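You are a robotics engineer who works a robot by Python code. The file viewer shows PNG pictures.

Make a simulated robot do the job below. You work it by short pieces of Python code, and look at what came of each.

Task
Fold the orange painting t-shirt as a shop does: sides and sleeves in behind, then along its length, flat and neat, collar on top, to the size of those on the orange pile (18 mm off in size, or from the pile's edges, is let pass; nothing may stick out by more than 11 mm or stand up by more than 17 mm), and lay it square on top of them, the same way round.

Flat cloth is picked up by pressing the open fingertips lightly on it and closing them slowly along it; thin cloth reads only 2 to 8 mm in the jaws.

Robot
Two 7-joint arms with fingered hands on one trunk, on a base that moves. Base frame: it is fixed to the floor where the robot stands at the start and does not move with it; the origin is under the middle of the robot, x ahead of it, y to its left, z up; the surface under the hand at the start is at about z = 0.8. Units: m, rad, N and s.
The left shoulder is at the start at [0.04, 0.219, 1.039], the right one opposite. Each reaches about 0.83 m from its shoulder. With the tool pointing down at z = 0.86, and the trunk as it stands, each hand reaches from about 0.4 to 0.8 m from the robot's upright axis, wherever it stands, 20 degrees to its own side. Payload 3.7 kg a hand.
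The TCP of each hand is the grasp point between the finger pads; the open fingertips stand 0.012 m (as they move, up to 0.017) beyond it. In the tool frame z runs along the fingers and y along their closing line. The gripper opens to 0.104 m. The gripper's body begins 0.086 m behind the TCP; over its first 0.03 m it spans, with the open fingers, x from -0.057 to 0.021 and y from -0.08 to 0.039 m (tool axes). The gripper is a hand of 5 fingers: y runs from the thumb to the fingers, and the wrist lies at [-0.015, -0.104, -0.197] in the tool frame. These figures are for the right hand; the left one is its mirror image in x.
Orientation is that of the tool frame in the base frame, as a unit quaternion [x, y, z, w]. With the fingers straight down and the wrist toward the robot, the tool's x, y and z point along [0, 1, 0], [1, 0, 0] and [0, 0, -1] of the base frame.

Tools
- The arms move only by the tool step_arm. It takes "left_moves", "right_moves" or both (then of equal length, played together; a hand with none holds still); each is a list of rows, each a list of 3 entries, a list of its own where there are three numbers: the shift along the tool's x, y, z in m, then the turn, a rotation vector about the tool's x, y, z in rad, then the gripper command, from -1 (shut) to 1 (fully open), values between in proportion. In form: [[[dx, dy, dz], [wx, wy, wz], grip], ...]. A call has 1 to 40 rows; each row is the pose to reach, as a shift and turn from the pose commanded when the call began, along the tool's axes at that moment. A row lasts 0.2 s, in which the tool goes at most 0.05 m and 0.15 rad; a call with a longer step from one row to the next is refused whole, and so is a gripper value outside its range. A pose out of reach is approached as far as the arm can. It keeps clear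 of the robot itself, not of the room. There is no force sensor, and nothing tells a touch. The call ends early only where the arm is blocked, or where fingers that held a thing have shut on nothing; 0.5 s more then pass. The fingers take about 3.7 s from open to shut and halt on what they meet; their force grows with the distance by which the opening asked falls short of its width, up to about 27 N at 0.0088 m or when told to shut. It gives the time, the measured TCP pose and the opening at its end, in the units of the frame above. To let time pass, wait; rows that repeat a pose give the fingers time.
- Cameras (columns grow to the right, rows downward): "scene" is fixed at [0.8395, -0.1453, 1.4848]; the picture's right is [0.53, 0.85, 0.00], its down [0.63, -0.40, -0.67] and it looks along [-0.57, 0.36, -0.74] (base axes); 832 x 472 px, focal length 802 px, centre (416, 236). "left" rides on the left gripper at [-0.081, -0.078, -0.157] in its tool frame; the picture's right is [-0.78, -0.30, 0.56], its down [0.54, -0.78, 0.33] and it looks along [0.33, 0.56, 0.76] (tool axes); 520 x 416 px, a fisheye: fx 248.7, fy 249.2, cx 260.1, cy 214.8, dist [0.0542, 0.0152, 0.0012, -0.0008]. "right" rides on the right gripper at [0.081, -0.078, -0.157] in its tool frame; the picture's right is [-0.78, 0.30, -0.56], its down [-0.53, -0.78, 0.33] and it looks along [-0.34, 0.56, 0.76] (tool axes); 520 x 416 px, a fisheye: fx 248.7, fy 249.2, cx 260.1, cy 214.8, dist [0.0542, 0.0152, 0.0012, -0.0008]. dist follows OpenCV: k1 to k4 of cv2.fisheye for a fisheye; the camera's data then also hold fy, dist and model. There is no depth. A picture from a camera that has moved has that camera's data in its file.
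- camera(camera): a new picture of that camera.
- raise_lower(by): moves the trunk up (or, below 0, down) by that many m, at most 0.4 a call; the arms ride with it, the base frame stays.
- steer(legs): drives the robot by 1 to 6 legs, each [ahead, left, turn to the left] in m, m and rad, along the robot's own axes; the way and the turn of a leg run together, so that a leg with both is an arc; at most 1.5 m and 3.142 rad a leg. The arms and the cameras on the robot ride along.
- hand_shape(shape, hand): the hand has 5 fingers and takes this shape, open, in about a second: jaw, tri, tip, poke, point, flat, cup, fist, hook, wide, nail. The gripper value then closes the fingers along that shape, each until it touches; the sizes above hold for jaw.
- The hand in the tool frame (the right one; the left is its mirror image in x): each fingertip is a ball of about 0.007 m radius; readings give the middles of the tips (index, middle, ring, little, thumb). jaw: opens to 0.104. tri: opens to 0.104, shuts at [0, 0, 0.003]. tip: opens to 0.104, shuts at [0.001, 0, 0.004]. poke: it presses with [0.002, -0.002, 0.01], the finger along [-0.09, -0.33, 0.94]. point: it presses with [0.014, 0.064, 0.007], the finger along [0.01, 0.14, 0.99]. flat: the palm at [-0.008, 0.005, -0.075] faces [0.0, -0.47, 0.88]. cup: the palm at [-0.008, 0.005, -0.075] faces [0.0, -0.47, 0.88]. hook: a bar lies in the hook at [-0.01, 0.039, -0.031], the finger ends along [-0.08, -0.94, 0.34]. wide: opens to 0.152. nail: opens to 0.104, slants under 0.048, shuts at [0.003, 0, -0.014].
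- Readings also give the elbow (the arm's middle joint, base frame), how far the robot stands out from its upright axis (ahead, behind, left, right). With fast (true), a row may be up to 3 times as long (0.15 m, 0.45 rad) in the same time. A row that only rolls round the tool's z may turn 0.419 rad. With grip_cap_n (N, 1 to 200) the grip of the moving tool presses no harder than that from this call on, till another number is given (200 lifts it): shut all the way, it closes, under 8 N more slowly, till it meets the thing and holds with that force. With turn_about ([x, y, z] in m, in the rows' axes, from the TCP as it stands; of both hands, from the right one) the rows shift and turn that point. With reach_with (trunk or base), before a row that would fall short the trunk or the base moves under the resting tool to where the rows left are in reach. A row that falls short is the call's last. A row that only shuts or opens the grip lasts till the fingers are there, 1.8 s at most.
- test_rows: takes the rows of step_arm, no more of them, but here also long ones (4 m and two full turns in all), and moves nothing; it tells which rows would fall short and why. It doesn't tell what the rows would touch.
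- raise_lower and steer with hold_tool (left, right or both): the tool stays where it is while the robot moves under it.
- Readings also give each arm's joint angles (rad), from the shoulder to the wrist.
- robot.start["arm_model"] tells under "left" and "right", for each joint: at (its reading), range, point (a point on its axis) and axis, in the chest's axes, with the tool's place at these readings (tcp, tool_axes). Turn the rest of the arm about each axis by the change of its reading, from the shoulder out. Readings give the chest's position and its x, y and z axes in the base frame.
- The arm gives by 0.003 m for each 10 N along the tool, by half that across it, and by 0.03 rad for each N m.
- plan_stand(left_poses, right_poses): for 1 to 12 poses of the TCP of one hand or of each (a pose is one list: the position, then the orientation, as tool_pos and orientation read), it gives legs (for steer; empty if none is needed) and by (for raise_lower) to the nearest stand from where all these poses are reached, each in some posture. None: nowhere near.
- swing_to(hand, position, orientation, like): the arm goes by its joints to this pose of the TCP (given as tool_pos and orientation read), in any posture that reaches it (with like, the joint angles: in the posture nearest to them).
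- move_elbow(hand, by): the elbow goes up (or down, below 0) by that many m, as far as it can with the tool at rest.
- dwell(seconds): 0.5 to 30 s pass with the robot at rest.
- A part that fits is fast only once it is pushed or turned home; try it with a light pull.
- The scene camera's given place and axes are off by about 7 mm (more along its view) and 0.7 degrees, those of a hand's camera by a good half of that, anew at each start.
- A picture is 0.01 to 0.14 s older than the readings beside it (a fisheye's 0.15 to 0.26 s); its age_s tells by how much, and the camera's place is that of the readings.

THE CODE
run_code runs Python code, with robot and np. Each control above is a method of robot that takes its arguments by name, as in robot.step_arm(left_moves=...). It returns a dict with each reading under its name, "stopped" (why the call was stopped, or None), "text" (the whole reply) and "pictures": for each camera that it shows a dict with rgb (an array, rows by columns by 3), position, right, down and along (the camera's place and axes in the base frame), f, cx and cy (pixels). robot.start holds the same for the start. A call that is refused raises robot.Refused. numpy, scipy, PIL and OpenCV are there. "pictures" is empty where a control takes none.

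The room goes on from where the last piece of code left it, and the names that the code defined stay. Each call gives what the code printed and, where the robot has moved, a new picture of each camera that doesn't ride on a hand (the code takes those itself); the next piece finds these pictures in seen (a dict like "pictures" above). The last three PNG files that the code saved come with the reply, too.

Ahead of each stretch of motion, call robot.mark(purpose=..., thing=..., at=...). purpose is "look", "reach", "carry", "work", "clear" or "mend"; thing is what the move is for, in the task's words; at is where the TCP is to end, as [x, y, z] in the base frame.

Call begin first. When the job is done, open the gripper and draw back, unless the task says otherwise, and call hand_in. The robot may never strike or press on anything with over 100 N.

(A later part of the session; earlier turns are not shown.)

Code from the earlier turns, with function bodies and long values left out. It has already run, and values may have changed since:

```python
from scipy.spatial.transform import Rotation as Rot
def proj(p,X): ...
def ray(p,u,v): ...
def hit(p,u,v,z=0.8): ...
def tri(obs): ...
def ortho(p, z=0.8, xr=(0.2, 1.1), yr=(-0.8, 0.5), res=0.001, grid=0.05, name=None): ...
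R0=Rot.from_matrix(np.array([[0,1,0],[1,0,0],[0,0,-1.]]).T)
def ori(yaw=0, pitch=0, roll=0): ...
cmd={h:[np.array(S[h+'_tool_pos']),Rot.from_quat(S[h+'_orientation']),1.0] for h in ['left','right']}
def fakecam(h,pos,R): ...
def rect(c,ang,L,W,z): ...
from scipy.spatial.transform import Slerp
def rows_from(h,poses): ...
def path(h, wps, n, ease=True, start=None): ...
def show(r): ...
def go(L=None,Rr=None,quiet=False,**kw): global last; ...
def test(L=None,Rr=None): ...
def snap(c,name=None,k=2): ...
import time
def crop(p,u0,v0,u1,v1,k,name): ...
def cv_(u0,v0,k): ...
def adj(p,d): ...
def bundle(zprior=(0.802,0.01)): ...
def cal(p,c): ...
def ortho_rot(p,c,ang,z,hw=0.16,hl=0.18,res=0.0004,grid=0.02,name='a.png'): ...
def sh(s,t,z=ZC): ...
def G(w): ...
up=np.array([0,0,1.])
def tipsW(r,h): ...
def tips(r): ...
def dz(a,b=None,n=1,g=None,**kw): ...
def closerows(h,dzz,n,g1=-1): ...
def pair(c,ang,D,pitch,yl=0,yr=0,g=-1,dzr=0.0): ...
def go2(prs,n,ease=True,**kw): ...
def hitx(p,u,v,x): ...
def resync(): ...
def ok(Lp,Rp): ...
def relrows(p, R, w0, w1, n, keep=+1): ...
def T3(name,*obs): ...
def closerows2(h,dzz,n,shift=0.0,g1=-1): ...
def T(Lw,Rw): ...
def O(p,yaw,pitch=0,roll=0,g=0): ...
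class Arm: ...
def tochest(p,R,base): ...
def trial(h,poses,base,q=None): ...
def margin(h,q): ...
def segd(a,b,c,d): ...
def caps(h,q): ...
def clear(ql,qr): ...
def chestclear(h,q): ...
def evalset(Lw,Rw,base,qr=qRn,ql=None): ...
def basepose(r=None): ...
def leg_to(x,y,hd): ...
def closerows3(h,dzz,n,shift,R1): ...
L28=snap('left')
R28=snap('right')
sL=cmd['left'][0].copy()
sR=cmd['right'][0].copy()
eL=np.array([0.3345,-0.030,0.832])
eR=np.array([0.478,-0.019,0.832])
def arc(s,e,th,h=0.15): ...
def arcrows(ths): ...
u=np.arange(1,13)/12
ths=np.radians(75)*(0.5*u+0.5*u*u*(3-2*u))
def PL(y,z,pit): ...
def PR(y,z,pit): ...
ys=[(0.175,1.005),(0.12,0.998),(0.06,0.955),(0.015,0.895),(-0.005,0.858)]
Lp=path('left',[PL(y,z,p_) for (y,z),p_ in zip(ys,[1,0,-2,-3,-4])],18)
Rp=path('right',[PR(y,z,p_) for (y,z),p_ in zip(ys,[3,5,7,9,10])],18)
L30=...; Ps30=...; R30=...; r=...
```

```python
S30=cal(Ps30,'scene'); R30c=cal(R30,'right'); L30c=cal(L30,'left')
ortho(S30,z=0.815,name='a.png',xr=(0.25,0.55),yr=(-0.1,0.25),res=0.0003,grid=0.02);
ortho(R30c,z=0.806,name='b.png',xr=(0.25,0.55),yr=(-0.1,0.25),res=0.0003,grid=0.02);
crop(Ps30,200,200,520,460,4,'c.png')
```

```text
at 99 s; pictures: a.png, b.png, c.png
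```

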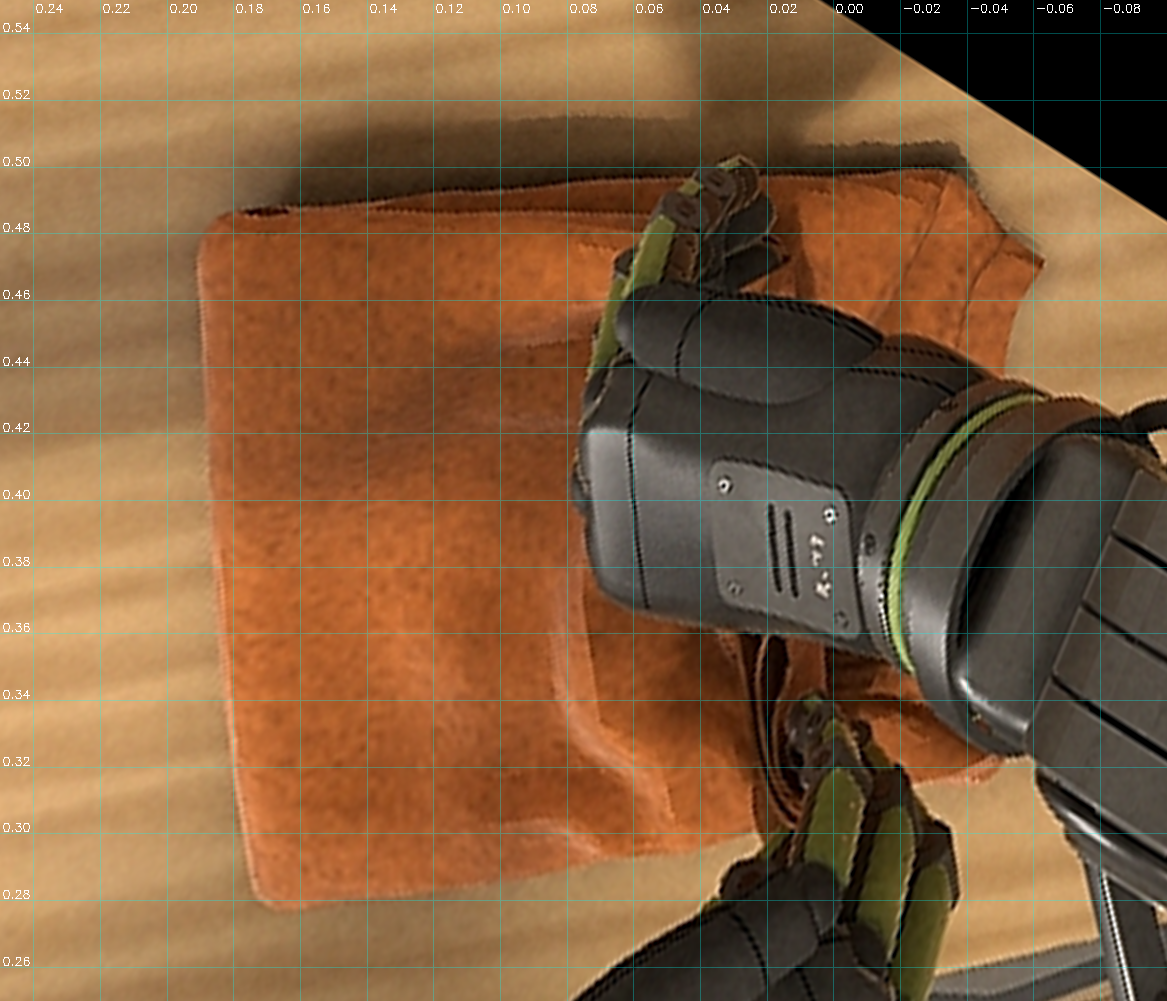

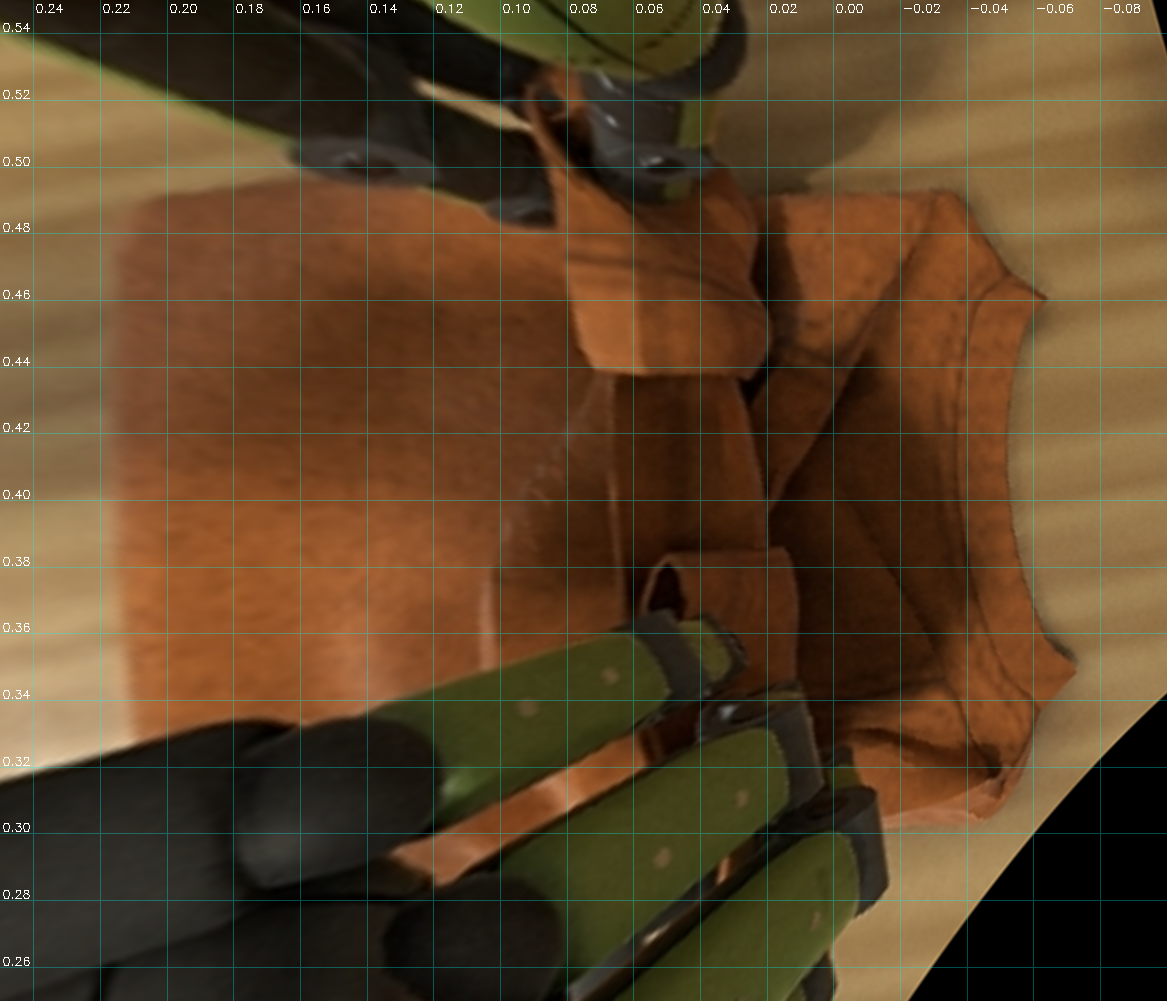

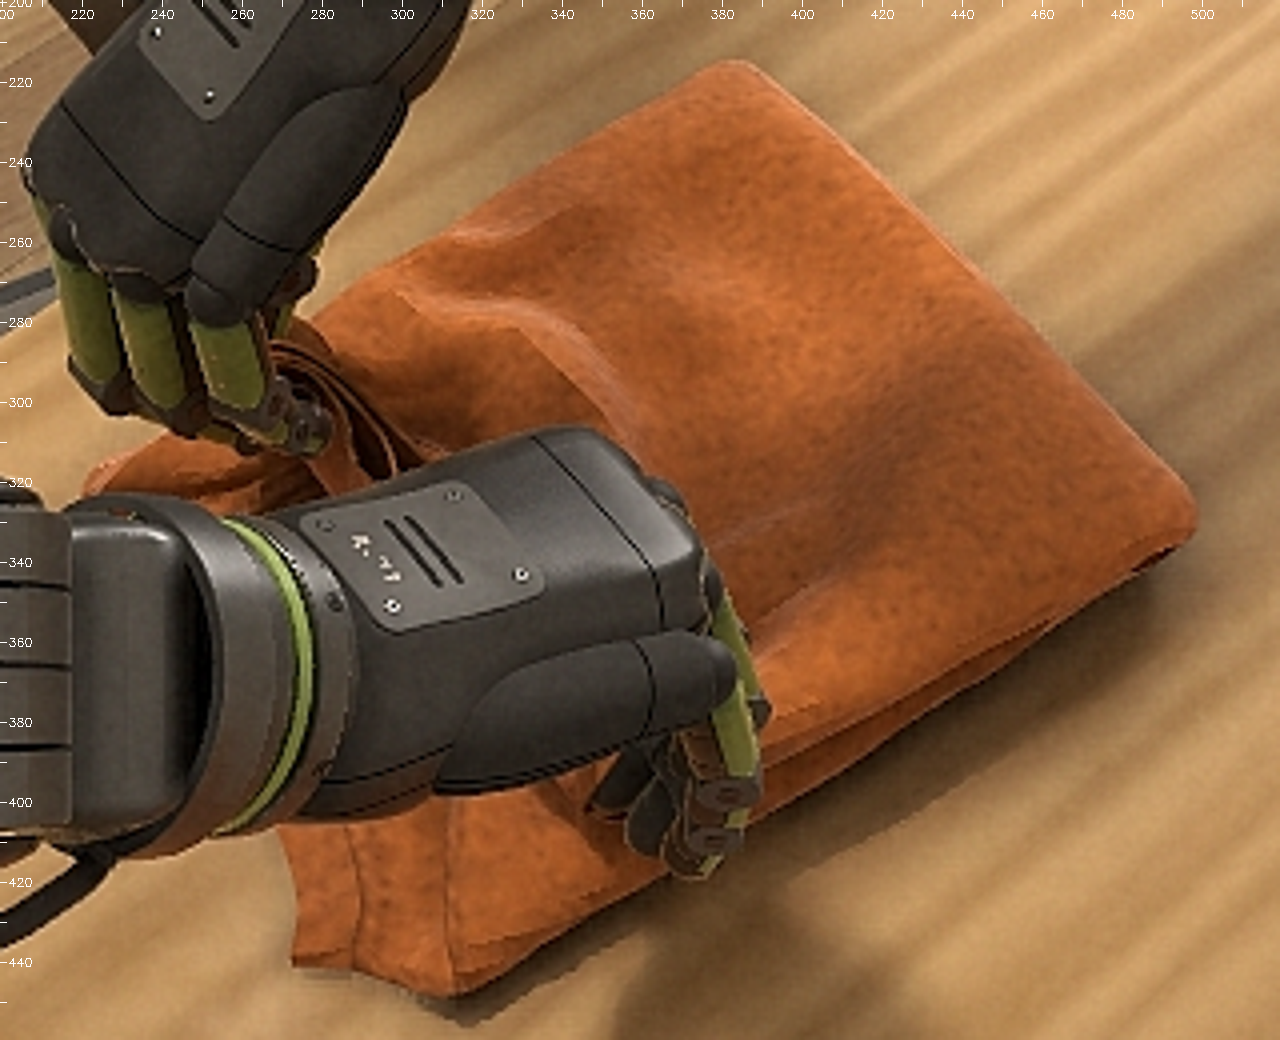

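```python
done=False
for pl_,pr_ in ((-24,30),(-16,30),(-10,25)):
    Lp=path('left',[O((0.3335,-0.030,0.834),-84.5,pl_,0,-1)],7); Rp=path('right',[O((0.481,-0.018,0.832),95.5,pr_,0,-1)],7)
    ex=[(Lp[-1][0]+[0.002,-0.03,0.02],Lp[-1][1],-0.5)],[(Rp[-1][0]+[0.002,-0.03,0.02],Rp[-1][1],-0.5)]
    if ok(Lp+ex[0],Rp+ex[1]):
        print(pl_,pr_); r=go(Lp,Rp); done=True; break
if done:
    time.sleep(0.4)
    L31=snap('left','a.png'); R31=snap('right','b.png'); Ps31=snap('scene')
    ortho(cal(Ps31,'scene'),z=0.815,name='c.png',xr=(0.25,0.55),yr=(-0.1,0.25),res=0.0003,grid=0.02);
```

```text
-24 30
left [ 0.3328 -0.0303  0.833 ] err [-0.0007 -0.0003 -0.001 ] [ 0.005  0.    -0.   ] w 0.0063 elbow [0.2732, 0.2719, 1.0772]
right [ 0.4814 -0.0177  0.8309] err [ 0.0004  0.0003 -0.0011] [-0.001 -0.005 -0.001] w 0.0 elbow [0.29, -0.3901, 0.9908]
t 100.9 stopped None chest [-0.0042, 0.0544, 1.0401]
at 101 s; pictures: scene, a.png, b.png, c.png
```

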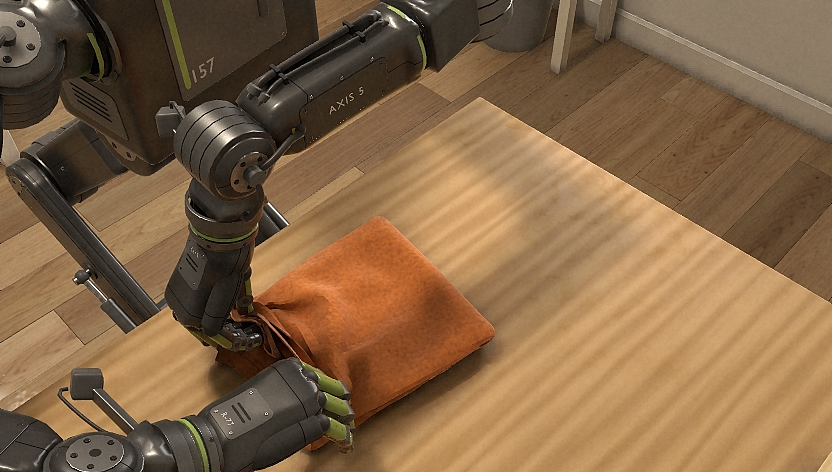

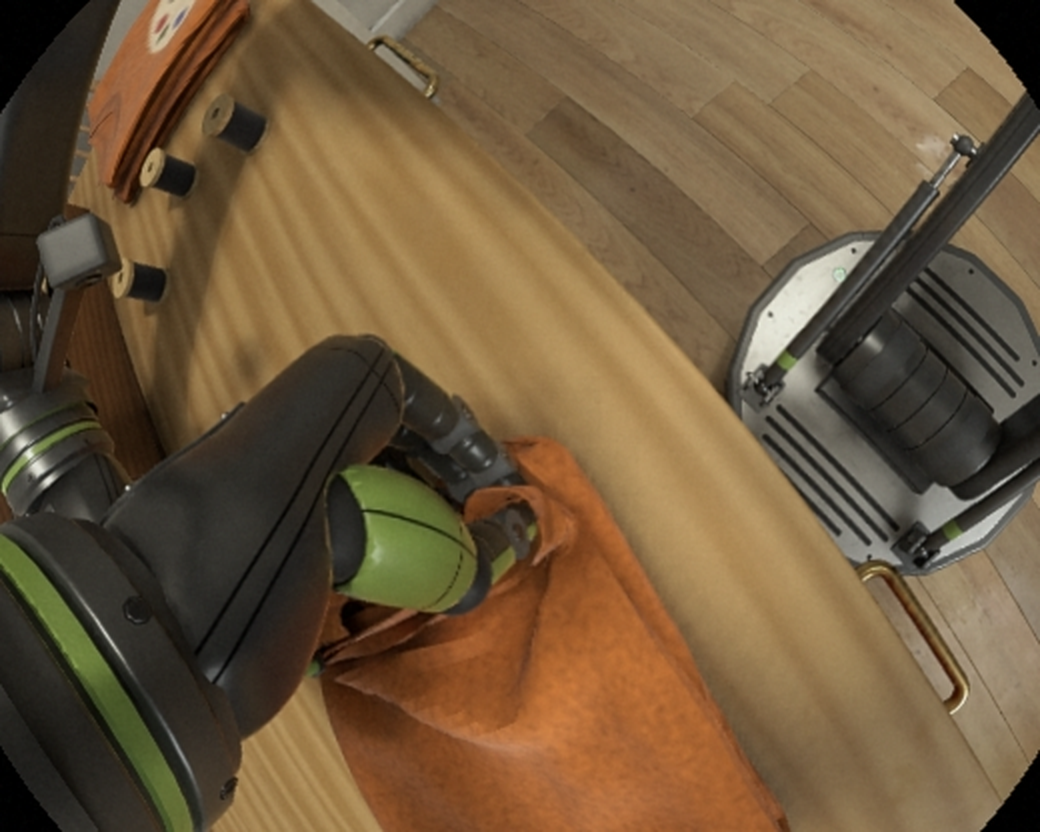

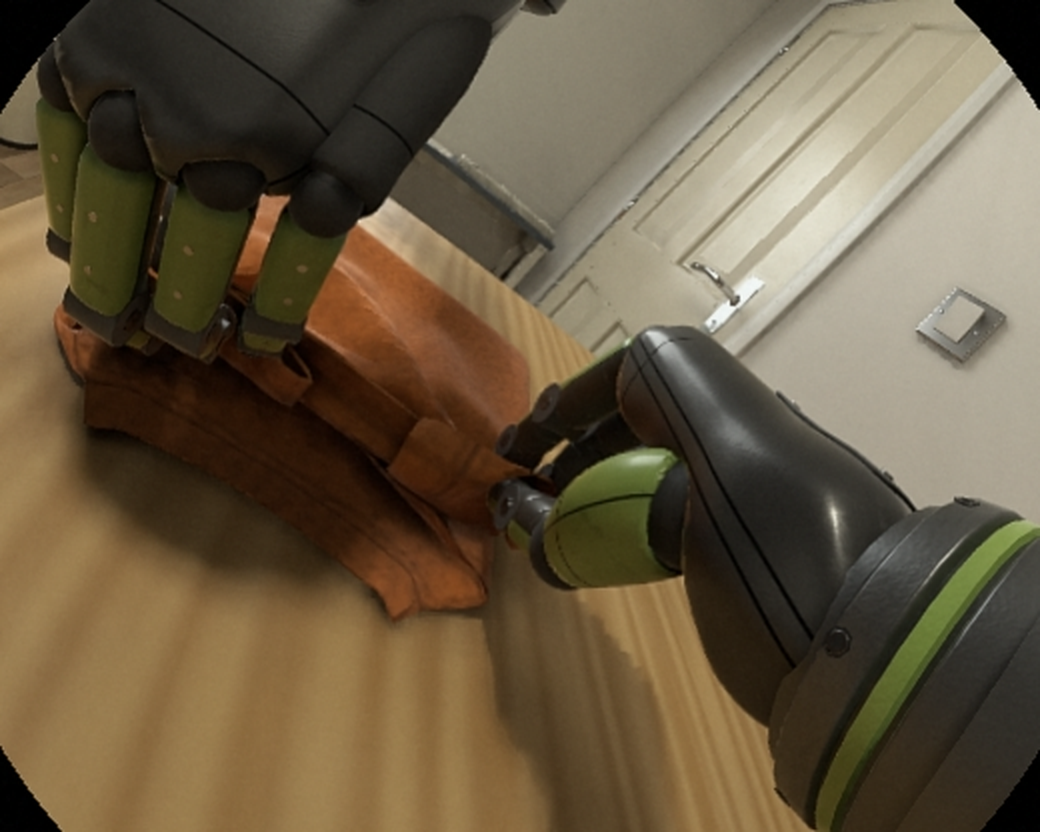

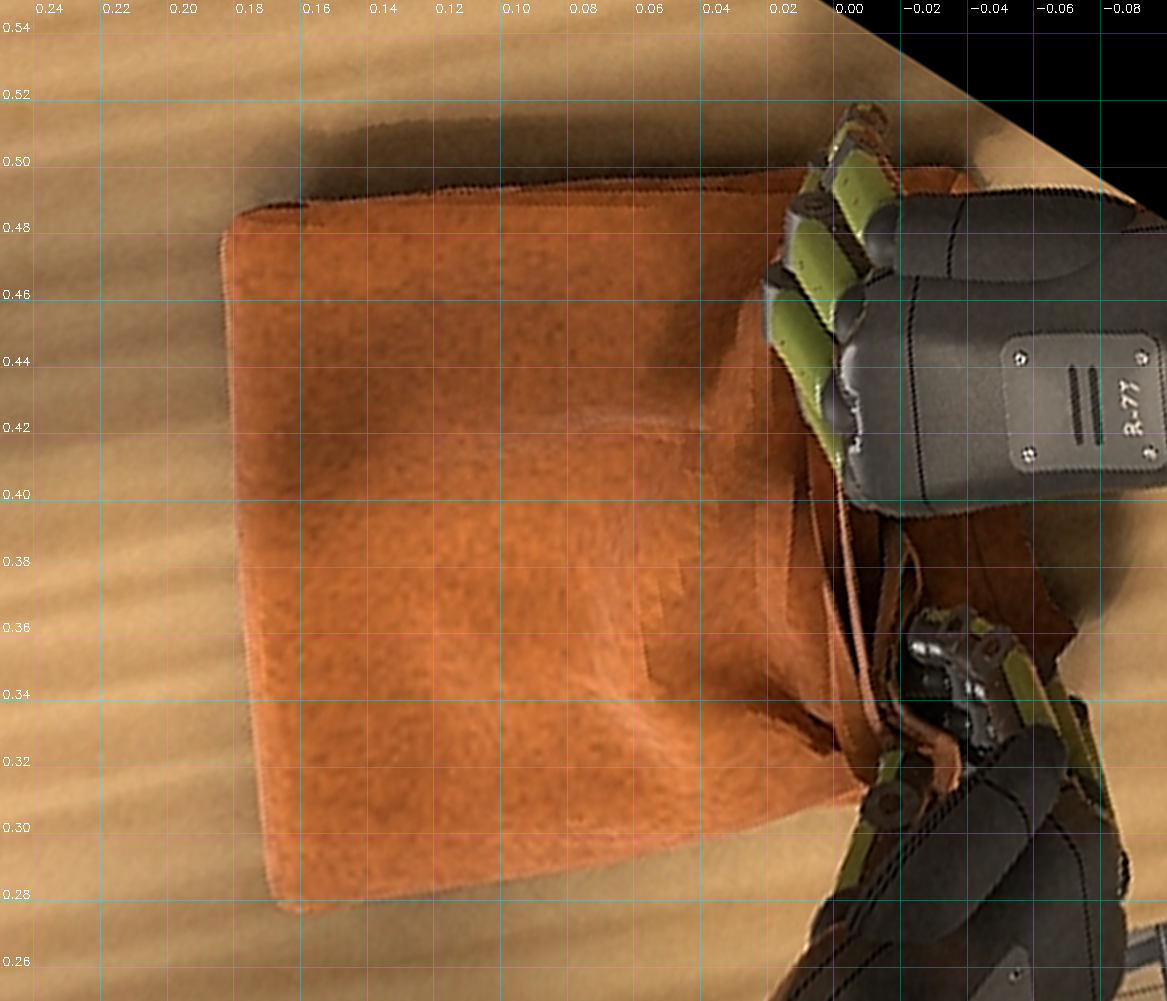

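```python
def open_about(h,yaw,p1,w0,w1,n,keep):
    # keep the tip on side keep (+1 fingers, -1 thumb) fixed while opening and turning to pitch p1
    p,R,_=cmd[h]; R1=ori(yaw,p1); sl=Slerp([0,1],Rot.concatenate([R,R1]))
    tip=p+R.apply([0,keep*(w0/2+0.007),0.003]); out=[]
    for i in range(n):
        f=(i+1)/n; w=w0+(w1-w0)*f; Ri=sl(f)
        out.append((tip-Ri.apply([0,keep*(w/2+0.007),0.003]),Ri,G(w)))
    return out
Lp=open_about('left',-84.5,0,0.004,0.036,7,-1); Rp=open_about('right',95.5,0,0.004,0.036,7,+1)
sd=np.array([0.0955,-0.995,0])
Lp+=path('left',[(Lp[-1][0]+sd*0.012+up*0.002,Lp[-1][1],G(0.036)),(Lp[-1][0]+sd*0.028+up*0.015,Lp[-1][1],G(0.036)),(Lp[-1][0]+sd*0.03+up*0.05,Lp[-1][1],G(0.036))],8,start=Lp[-1])
Rp+=path('right',[(Rp[-1][0]+sd*0.018,Rp[-1][1],G(0.036)),(Rp[-1][0]+sd*0.036+up*0.008,Rp[-1][1],G(0.036)),(Rp[-1][0]+sd*0.05+up*0.05,Rp[-1][1],G(0.036))],8,start=Rp[-1])
print(Lp[6][0],Rp[6][0],Lp[-1][0],Rp[-1][0])
if ok(Lp,Rp):
    robot.mark(purpose='clear',thing='the hem of the t-shirt',at=[float(a) for a in Rp[-1][0]])
    r=go(Lp,Rp); time.sleep(0.5)
    L32=snap('left','a.png'); R32=snap('right','b.png'); Ps32=snap('scene'); crop(Ps32,200,200,520,460,4,'c.png')
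```

```text
[ 0.33499116 -0.04548626  0.83791999] [ 0.48250533 -0.03363347  0.83690192] [ 0.33785616 -0.07533626  0.88791999] [ 0.48728033 -0.08338347  0.88690192]
left [ 0.3373 -0.0753  0.8869] err [-0.0006  0.     -0.001 ] [0.004 0.    0.002] w 0.0347 elbow [0.271, 0.317, 1.0729]
right [ 0.4873 -0.0819  0.8861] err [ 0.      0.0015 -0.0008] [-0.006 -0.004 -0.002] w 0.0353 elbow [0.3042, -0.3839, 1.026]
t 104.4 stopped None chest [-0.0042, 0.0549, 1.0375]
at 104 s; pictures: scene, a.png, b.png, c.png
```

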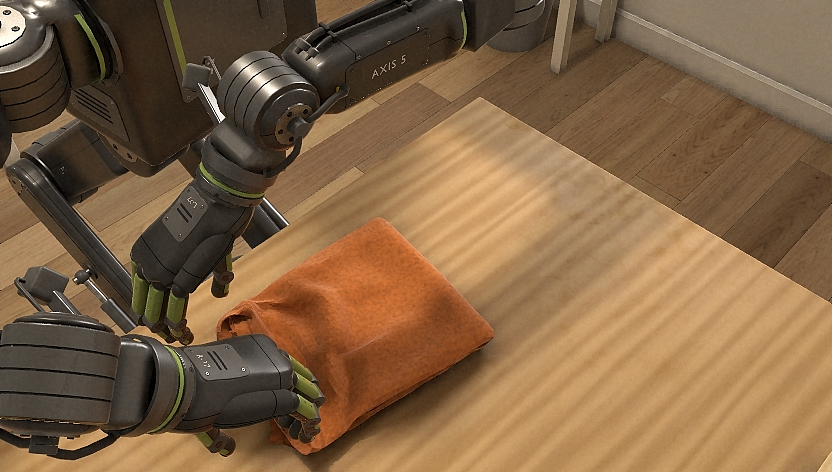

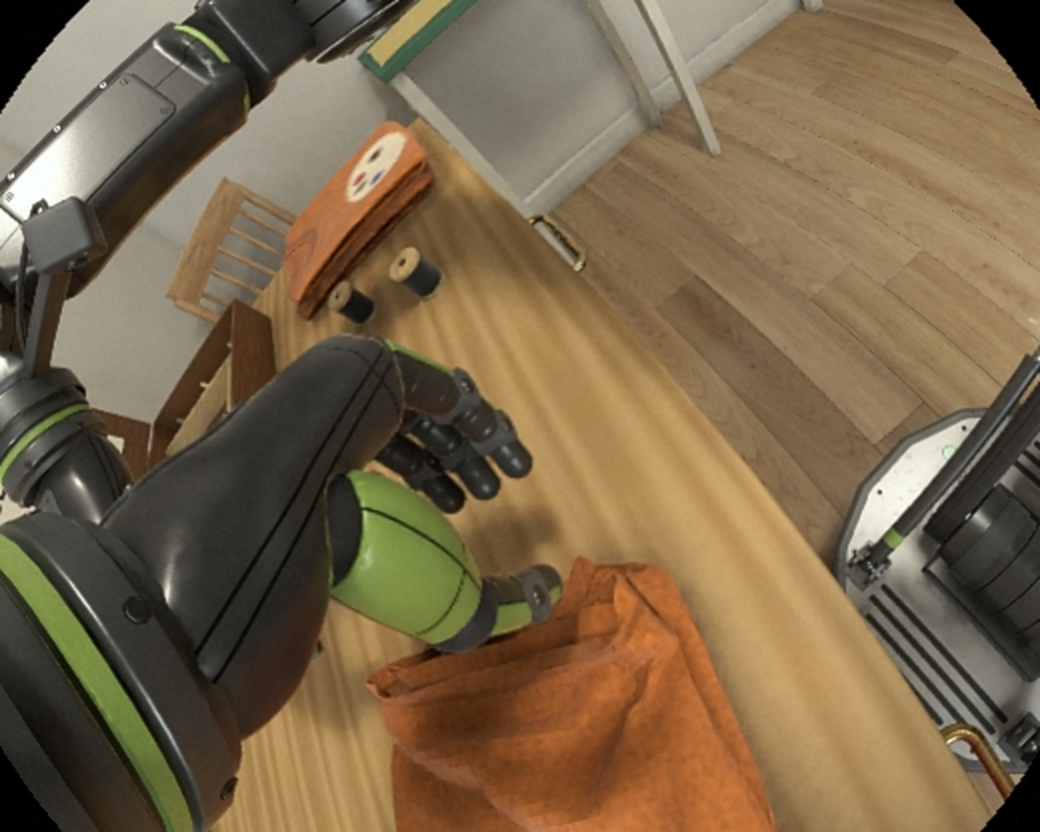

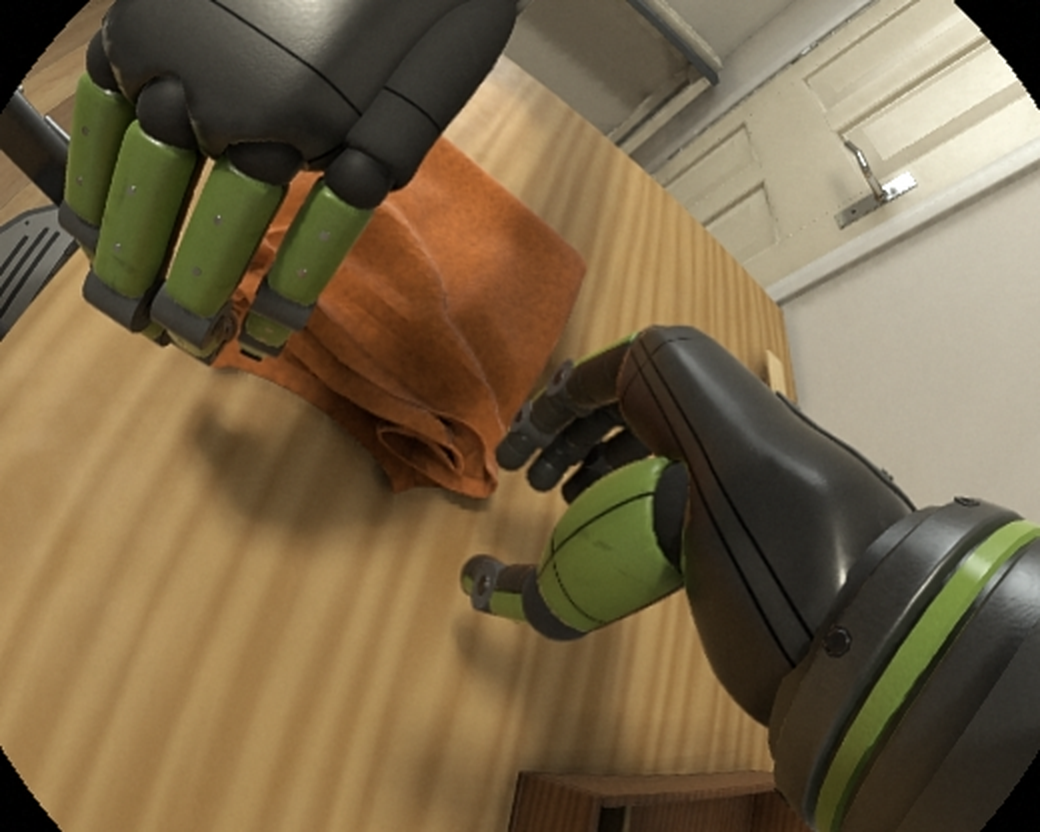

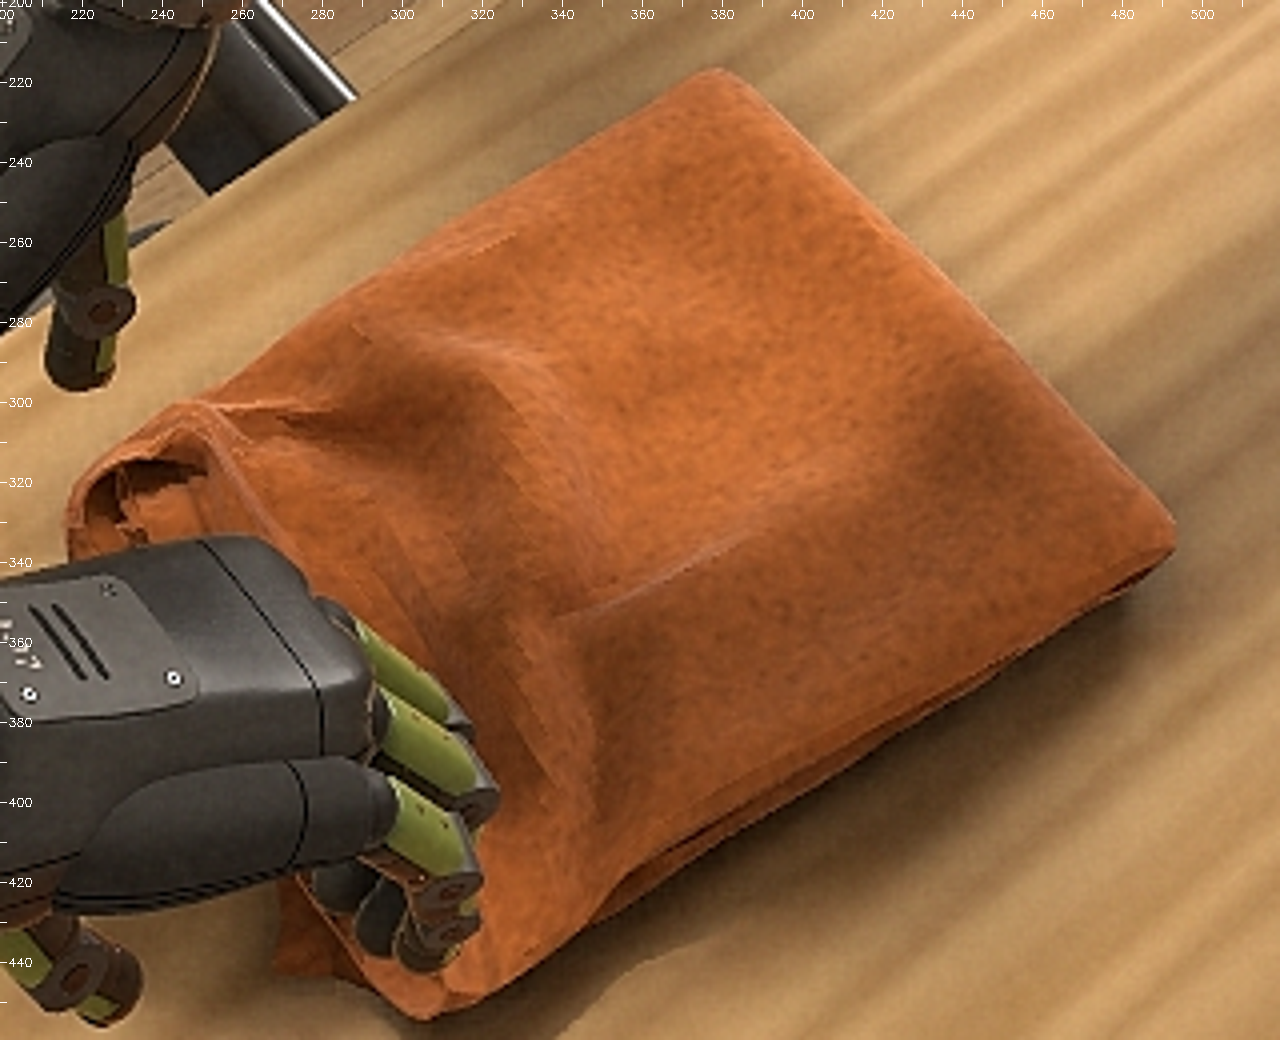

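```python
TE0=np.array([0.150,0.402]); Tn=np.array([np.cos(np.radians(13)),np.sin(np.radians(13))]); Tl=np.array([-Tn[1],Tn[0]])
def tabdist(x,y): return -(np.array([x,y])-TE0)@Tn
def pair2(c,fwd,D,pitch,toe=15,tilt=6,g=-1):
    Rf=Rot.from_euler('z',fwd,degrees=True); Rp_=Rf*Rot.from_euler('y',-pitch,degrees=True); v=Rf.apply([0,1,0]); c=np.array(c,float)
    RL=Rp_*Rot.from_euler('x',-tilt,degrees=True)*Rot.from_euler('z',-toe,degrees=True)*R0
    RR=Rp_*Rot.from_euler('x',tilt,degrees=True)*Rot.from_euler('z',toe,degrees=True)*R0
    return (c+v*D/2,RL,g),(c-v*D/2,RR,g)
a,b_=pair2((0.385,0.16,0.815),94.6,0.16,0); print(a[1].apply([0,0,-1]).round(2),b_[1].apply([0,0,-1]).round(2))
pk=[pair2((0.385,0.16,0.87),94.6,0.16,0),pair2((0.385,0.16,0.815),94.6,0.16,0),pair2((0.395,0.05,0.98),94.6,0.16,10),pair2((0.40,0.0,1.10),94.6,0.16,20)]
Lw=[p[0] for p in pk]; Rw=[p[1] for p in pk]
qLn=[1.6,0.6,-1.3,1.6,1.2,-1.2,1.5]
res=[]
for y in (0.055,0,-0.05,-0.1,-0.15,-0.2,-0.25):
  for d in (0.245,0.29):
    x=TE0[0]+(-d-(y-TE0[1])*Tn[1])/Tn[0]
    for hd in (20,30,40,50,60):
        base=(round(x,3),y,hd,1.039); e,m,c,cc,ol,orr=evalset(Lw,Rw,base,ql=qLn)
        if e<0.003: res.append((base,round(float(m),2),round(float(c),3),round(float(cc),3)))
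for a in res: print(a)
print(tabdist(*basepose()[:2]))
```

```text
[-0.1  -0.01  0.99] [0.1  0.01 0.99]
((np.float64(0.014), -0.1, 20, 1.039), 0.05, 0.027, 0.076)
((np.float64(0.014), -0.1, 30, 1.039), 0.06, 0.027, 0.057)
((np.float64(-0.032), -0.1, 20, 1.039), 0.05, 0.027, 0.088)
((np.float64(0.026), -0.15, 30, 1.039), 0.09, 0.027, 0.065)
((np.float64(0.026), -0.15, 40, 1.039), 0.11, 0.027, 0.049)
((np.float64(0.026), -0.15, 50, 1.039), 0.04, 0.027, 0.036)
((np.float64(-0.02), -0.15, 20, 1.039), 0.11, 0.027, 0.098)
((np.float64(-0.02), -0.15, 30, 1.039), 0.1, 0.027, 0.091)
((np.float64(-0.02), -0.15, 40, 1.039), 0.04, 0.027, 0.074)
((np.float64(0.038), -0.2, 30, 1.039), 0.13, 0.027, 0.078)
((np.float64(0.038), -0.2, 40, 1.039), 0.16, 0.027, 0.062)
((np.float64(0.038), -0.2, 50, 1.039), 0.18, 0.027, 0.044)
((np.float64(0.038), -0.2, 60, 1.039), 0.09, 0.027, 0.035)
((np.float64(-0.009), -0.2, 30, 1.039), 0.14, 0.027, 0.102)
((np.float64(-0.009), -0.2, 40, 1.039), 0.16, 0.027, 0.092)
((np.float64(-0.009), -0.2, 50, 1.039), 0.07, 0.027, 0.071)
((np.float64(0.049), -0.25, 30, 1.039), 0.14, 0.027, 0.091)
((np.float64(0.049), -0.25, 40, 1.039), 0.19, 0.027, 0.082)
((np.float64(0.049), -0.25, 50, 1.039), 0.22, 0.027, 0.067)
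((np.float64(0.049), -0.25, 60, 1.039), 0.2, 0.027, 0.048)
((np.float64(0.003), -0.25, 40, 1.039), 0.2, 0.027, 0.106)
((np.float64(0.003), -0.25, 50, 1.039), 0.2, 0.027, 0.094)
((np.float64(0.003), -0.25, 60, 1.039), 0.08, 0.027, 0.073)
0.23037430138626488
at 104 s; pictures: none, as the robot has not moved
```

```python
crop(L32,170,265,400,416,5,'a.png'); crop(R32,95,60,310,265,5,'b.png')
S32=cal(Ps32,'scene'); L32c=cal(L32,'left'); R32c=cal(R32,'right')
T3('hem far corner',(L32c,184,341),(R32c,243,246),(S32,305,453))
T3('fold far corner',(R32c,292,133),(S32,492.5,332))
```

```text
hem far corner [ 0.5025 -0.0448  0.8263] [0.0042 0.0047 0.0017]
fold far corner [0.4848 0.1768 0.8196] [0.0007 0.0007]
at 104 s; pictures: a.png, b.png
```

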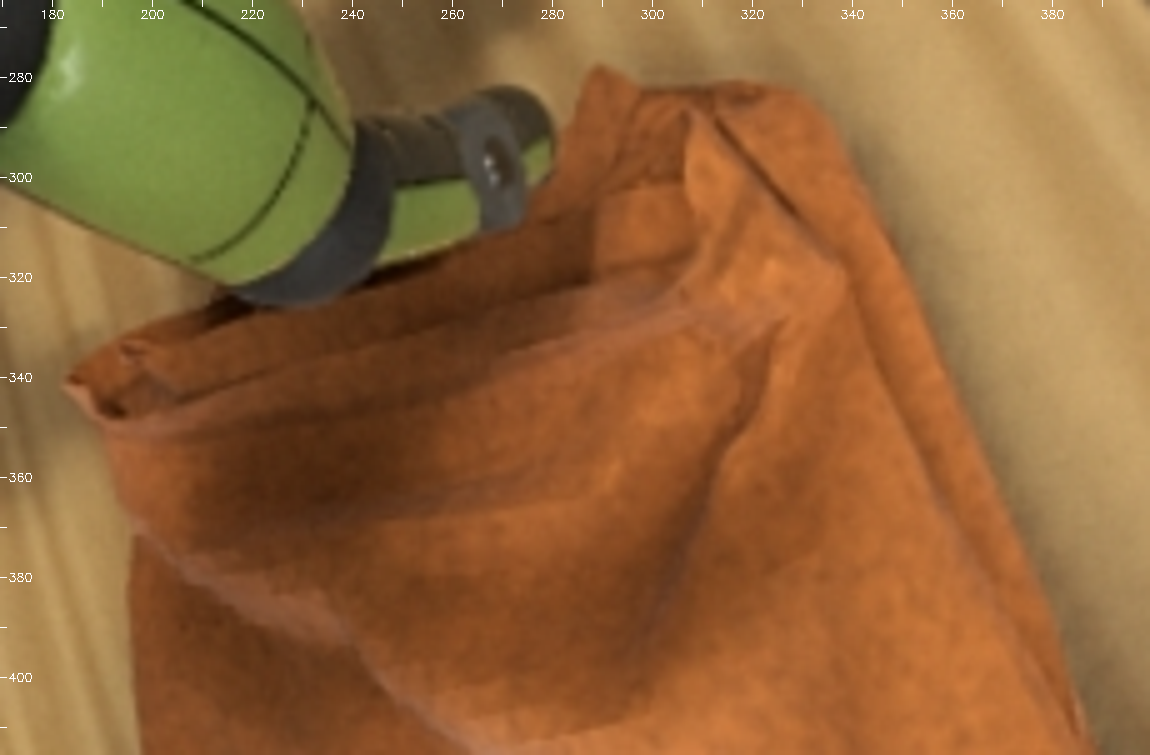

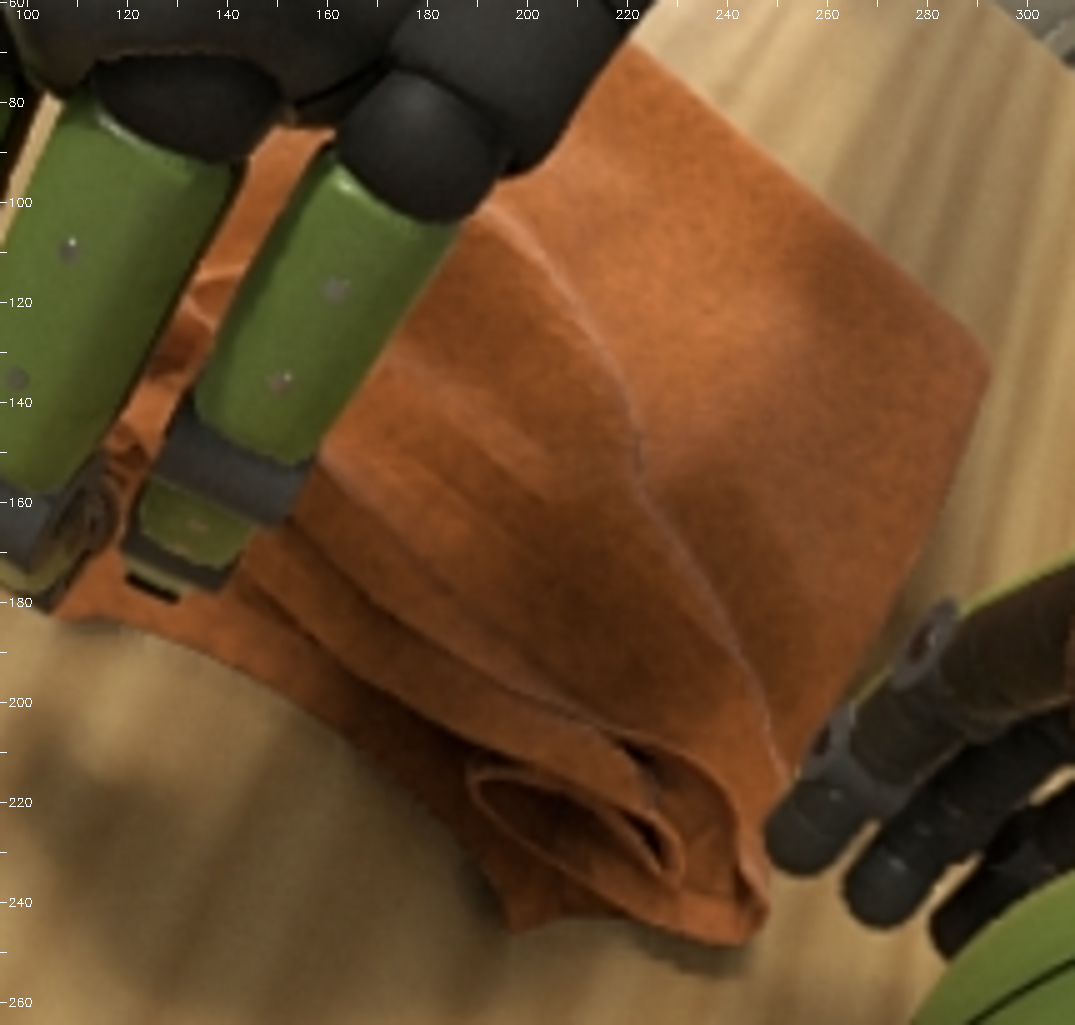

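```python
g0=G(0.004)
def SL(y,z,g=g0): return O((0.338-0.0955*(y+0.03),y,z),-84.5,0,0,g)
def SR(y,z,g=g0): return O((0.462-0.0955*(y+0.03),y-0.004,z),95.5,0,0,g)
w1=[(0.0,0.885,G(0.018)),(0.068,0.862,g0),(0.068,0.833,g0)]; w2=[(0.02,0.830),(-0.022,0.828),(-0.04,0.824)]
Lp=path('left',[SL(*a) for a in w1],9); Rp=path('right',[SR(*a) for a in w1],9)
Lp+=path('left',[SL(*a) for a in w2],10,start=Lp[-1]); Rp+=path('right',[SR(*a) for a in w2],10,start=Rp[-1])
if ok(Lp,Rp):
    robot.mark(purpose='work',thing='the hem of the t-shirt',at=[float(a) for a in Rp[-1][0]])
    r=go(Lp,Rp); time.sleep(0.4)
    L33=snap('left','a.png'); R33=snap('right','b.png'); Ps33=snap('scene'); crop(Ps33,200,200,520,460,4,'c.png')
```

```text
left [ 0.3388 -0.0396  0.8241] err [-0.0002  0.0004  0.0001] [0.004 0.    0.002] w 0.0033 elbow [0.266, 0.35, 1.0351]
right [ 0.4634 -0.0429  0.8233] err [ 0.0004  0.0011 -0.0007] [-0.006 -0.004 -0.002] w 0.0036 elbow [0.3088, -0.379, 1.012]
t 108.6 stopped None chest [-0.0042, 0.0555, 1.0392]
at 109 s; pictures: scene, a.png, b.png, c.png
```

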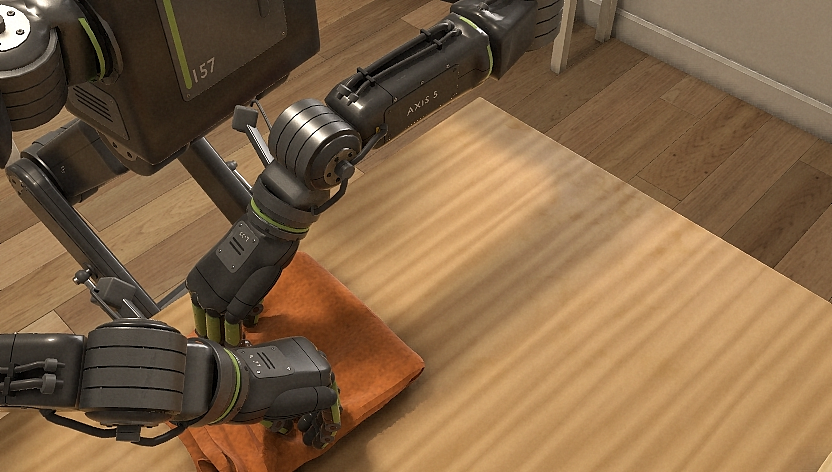

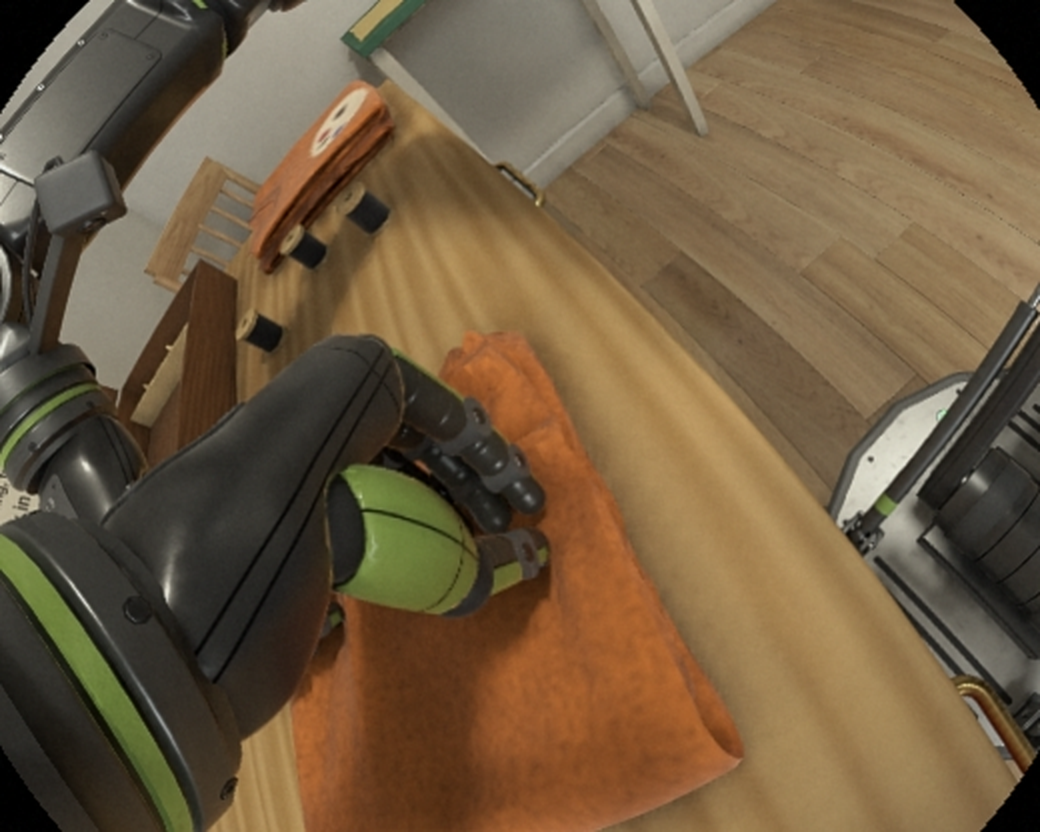

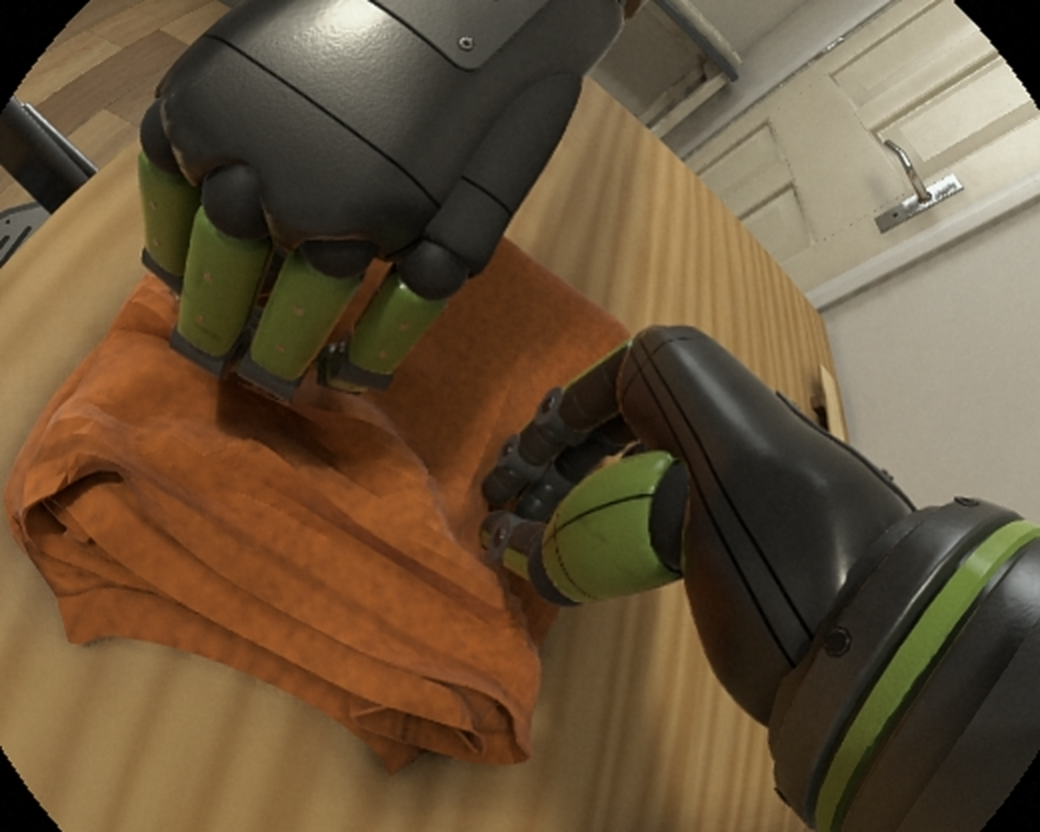

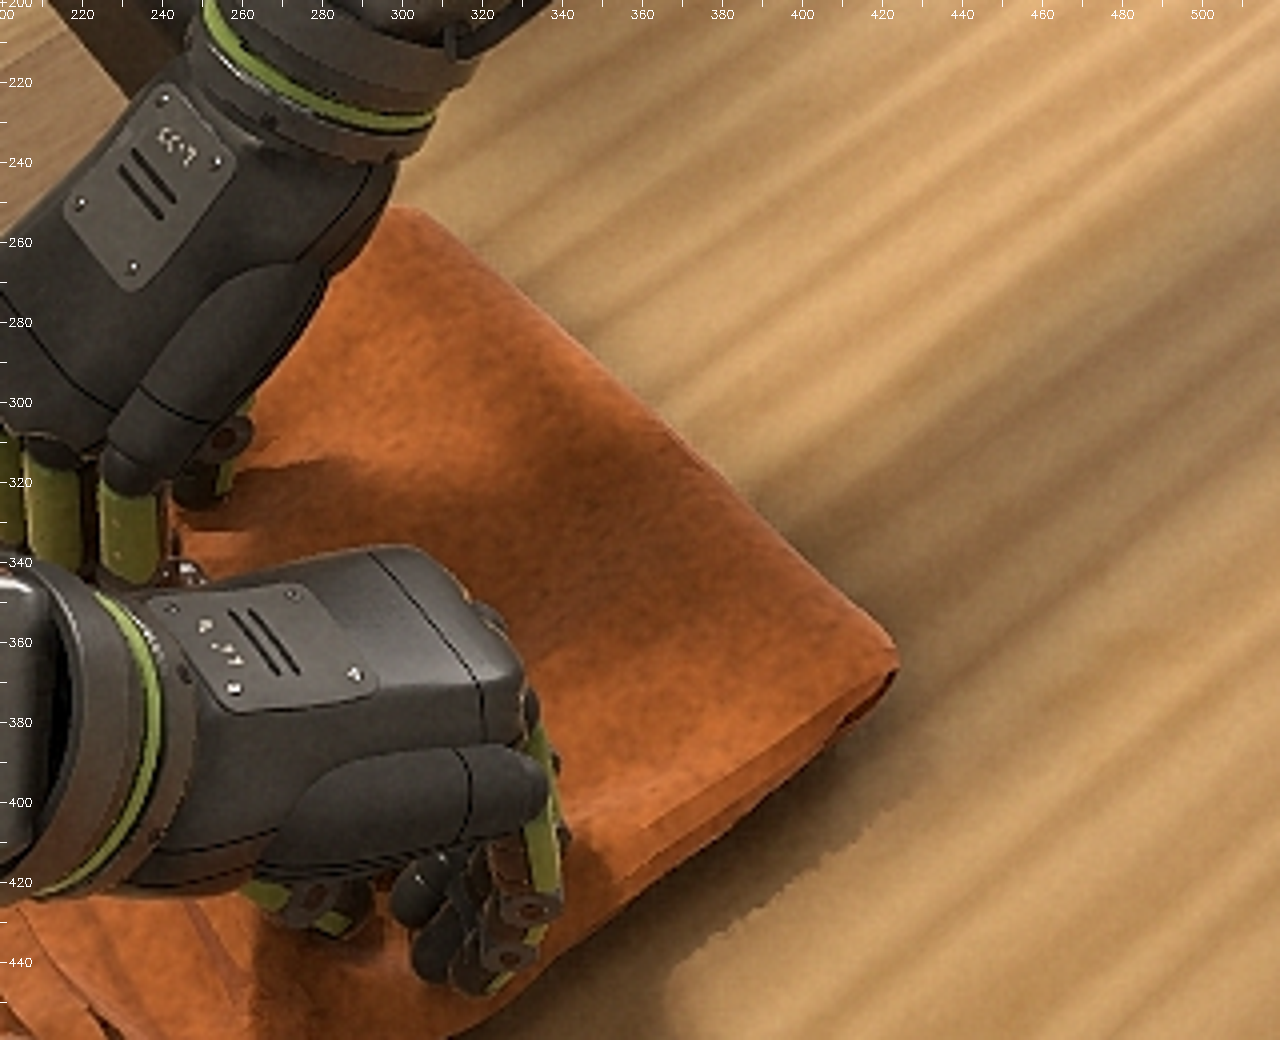

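```python
S33=cal(Ps33,'scene')
ortho(S33,z=0.815,name='a.png',xr=(0.25,0.55),yr=(-0.2,0.15),res=0.0003,grid=0.02);
ortho(cal(R33,'right'),z=0.806,name='b.png',xr=(0.25,0.55),yr=(-0.2,0.15),res=0.0003,grid=0.02);
pk=[pair2((0.39,0.075,0.87),94.6,0.16,0),pair2((0.39,0.075,0.815),94.6,0.16,0),pair2((0.40,-0.03,0.98),94.6,0.16,10),pair2((0.405,-0.08,1.10),94.6,0.16,20)]
Lw=[p[0] for p in pk]; Rw=[p[1] for p in pk]
for y in (-0.25,-0.3,-0.35,-0.4):
  for d in (0.26,0.29,0.32):
    x=TE0[0]+(-d-(y-TE0[1])*Tn[1])/Tn[0]
    for hd in (30,40,50):
        base=(round(float(x),3),y,hd,1.039); e,m,c,cc,ol,orr=evalset(Lw,Rw,base,ql=qLn)
        if e<0.003 and m>0.12: print(base,d,round(float(m),2),round(float(c),3),round(float(cc),3))
```

```text
(0.034, -0.25, 40, 1.039) 0.26 0.13 0.027 0.052
(0.003, -0.25, 40, 1.039) 0.29 0.12 0.027 0.075
(0.045, -0.3, 30, 1.039) 0.26 0.13 0.027 0.085
(0.045, -0.3, 40, 1.039) 0.26 0.17 0.027 0.071
(0.045, -0.3, 50, 1.039) 0.26 0.2 0.027 0.053
(0.014, -0.3, 30, 1.039) 0.29 0.15 0.027 0.101
(0.014, -0.3, 40, 1.039) 0.29 0.18 0.027 0.092
(0.014, -0.3, 50, 1.039) 0.29 0.15 0.027 0.073
(-0.016, -0.3, 40, 1.039) 0.32 0.18 0.027 0.101
(0.057, -0.35, 40, 1.039) 0.26 0.2 0.027 0.092
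(0.057, -0.35, 50, 1.039) 0.26 0.24 0.027 0.079
(0.026, -0.35, 40, 1.039) 0.29 0.21 0.027 0.107
(0.026, -0.35, 50, 1.039) 0.29 0.24 0.027 0.097
(-0.005, -0.35, 50, 1.039) 0.32 0.21 0.027 0.105
(0.068, -0.4, 50, 1.039) 0.26 0.26 0.027 0.107
(0.038, -0.4, 50, 1.039) 0.29 0.27 0.027 0.115
(0.007, -0.4, 50, 1.039) 0.32 0.27 0.027 0.119
at 109 s; pictures: a.png, b.png
```

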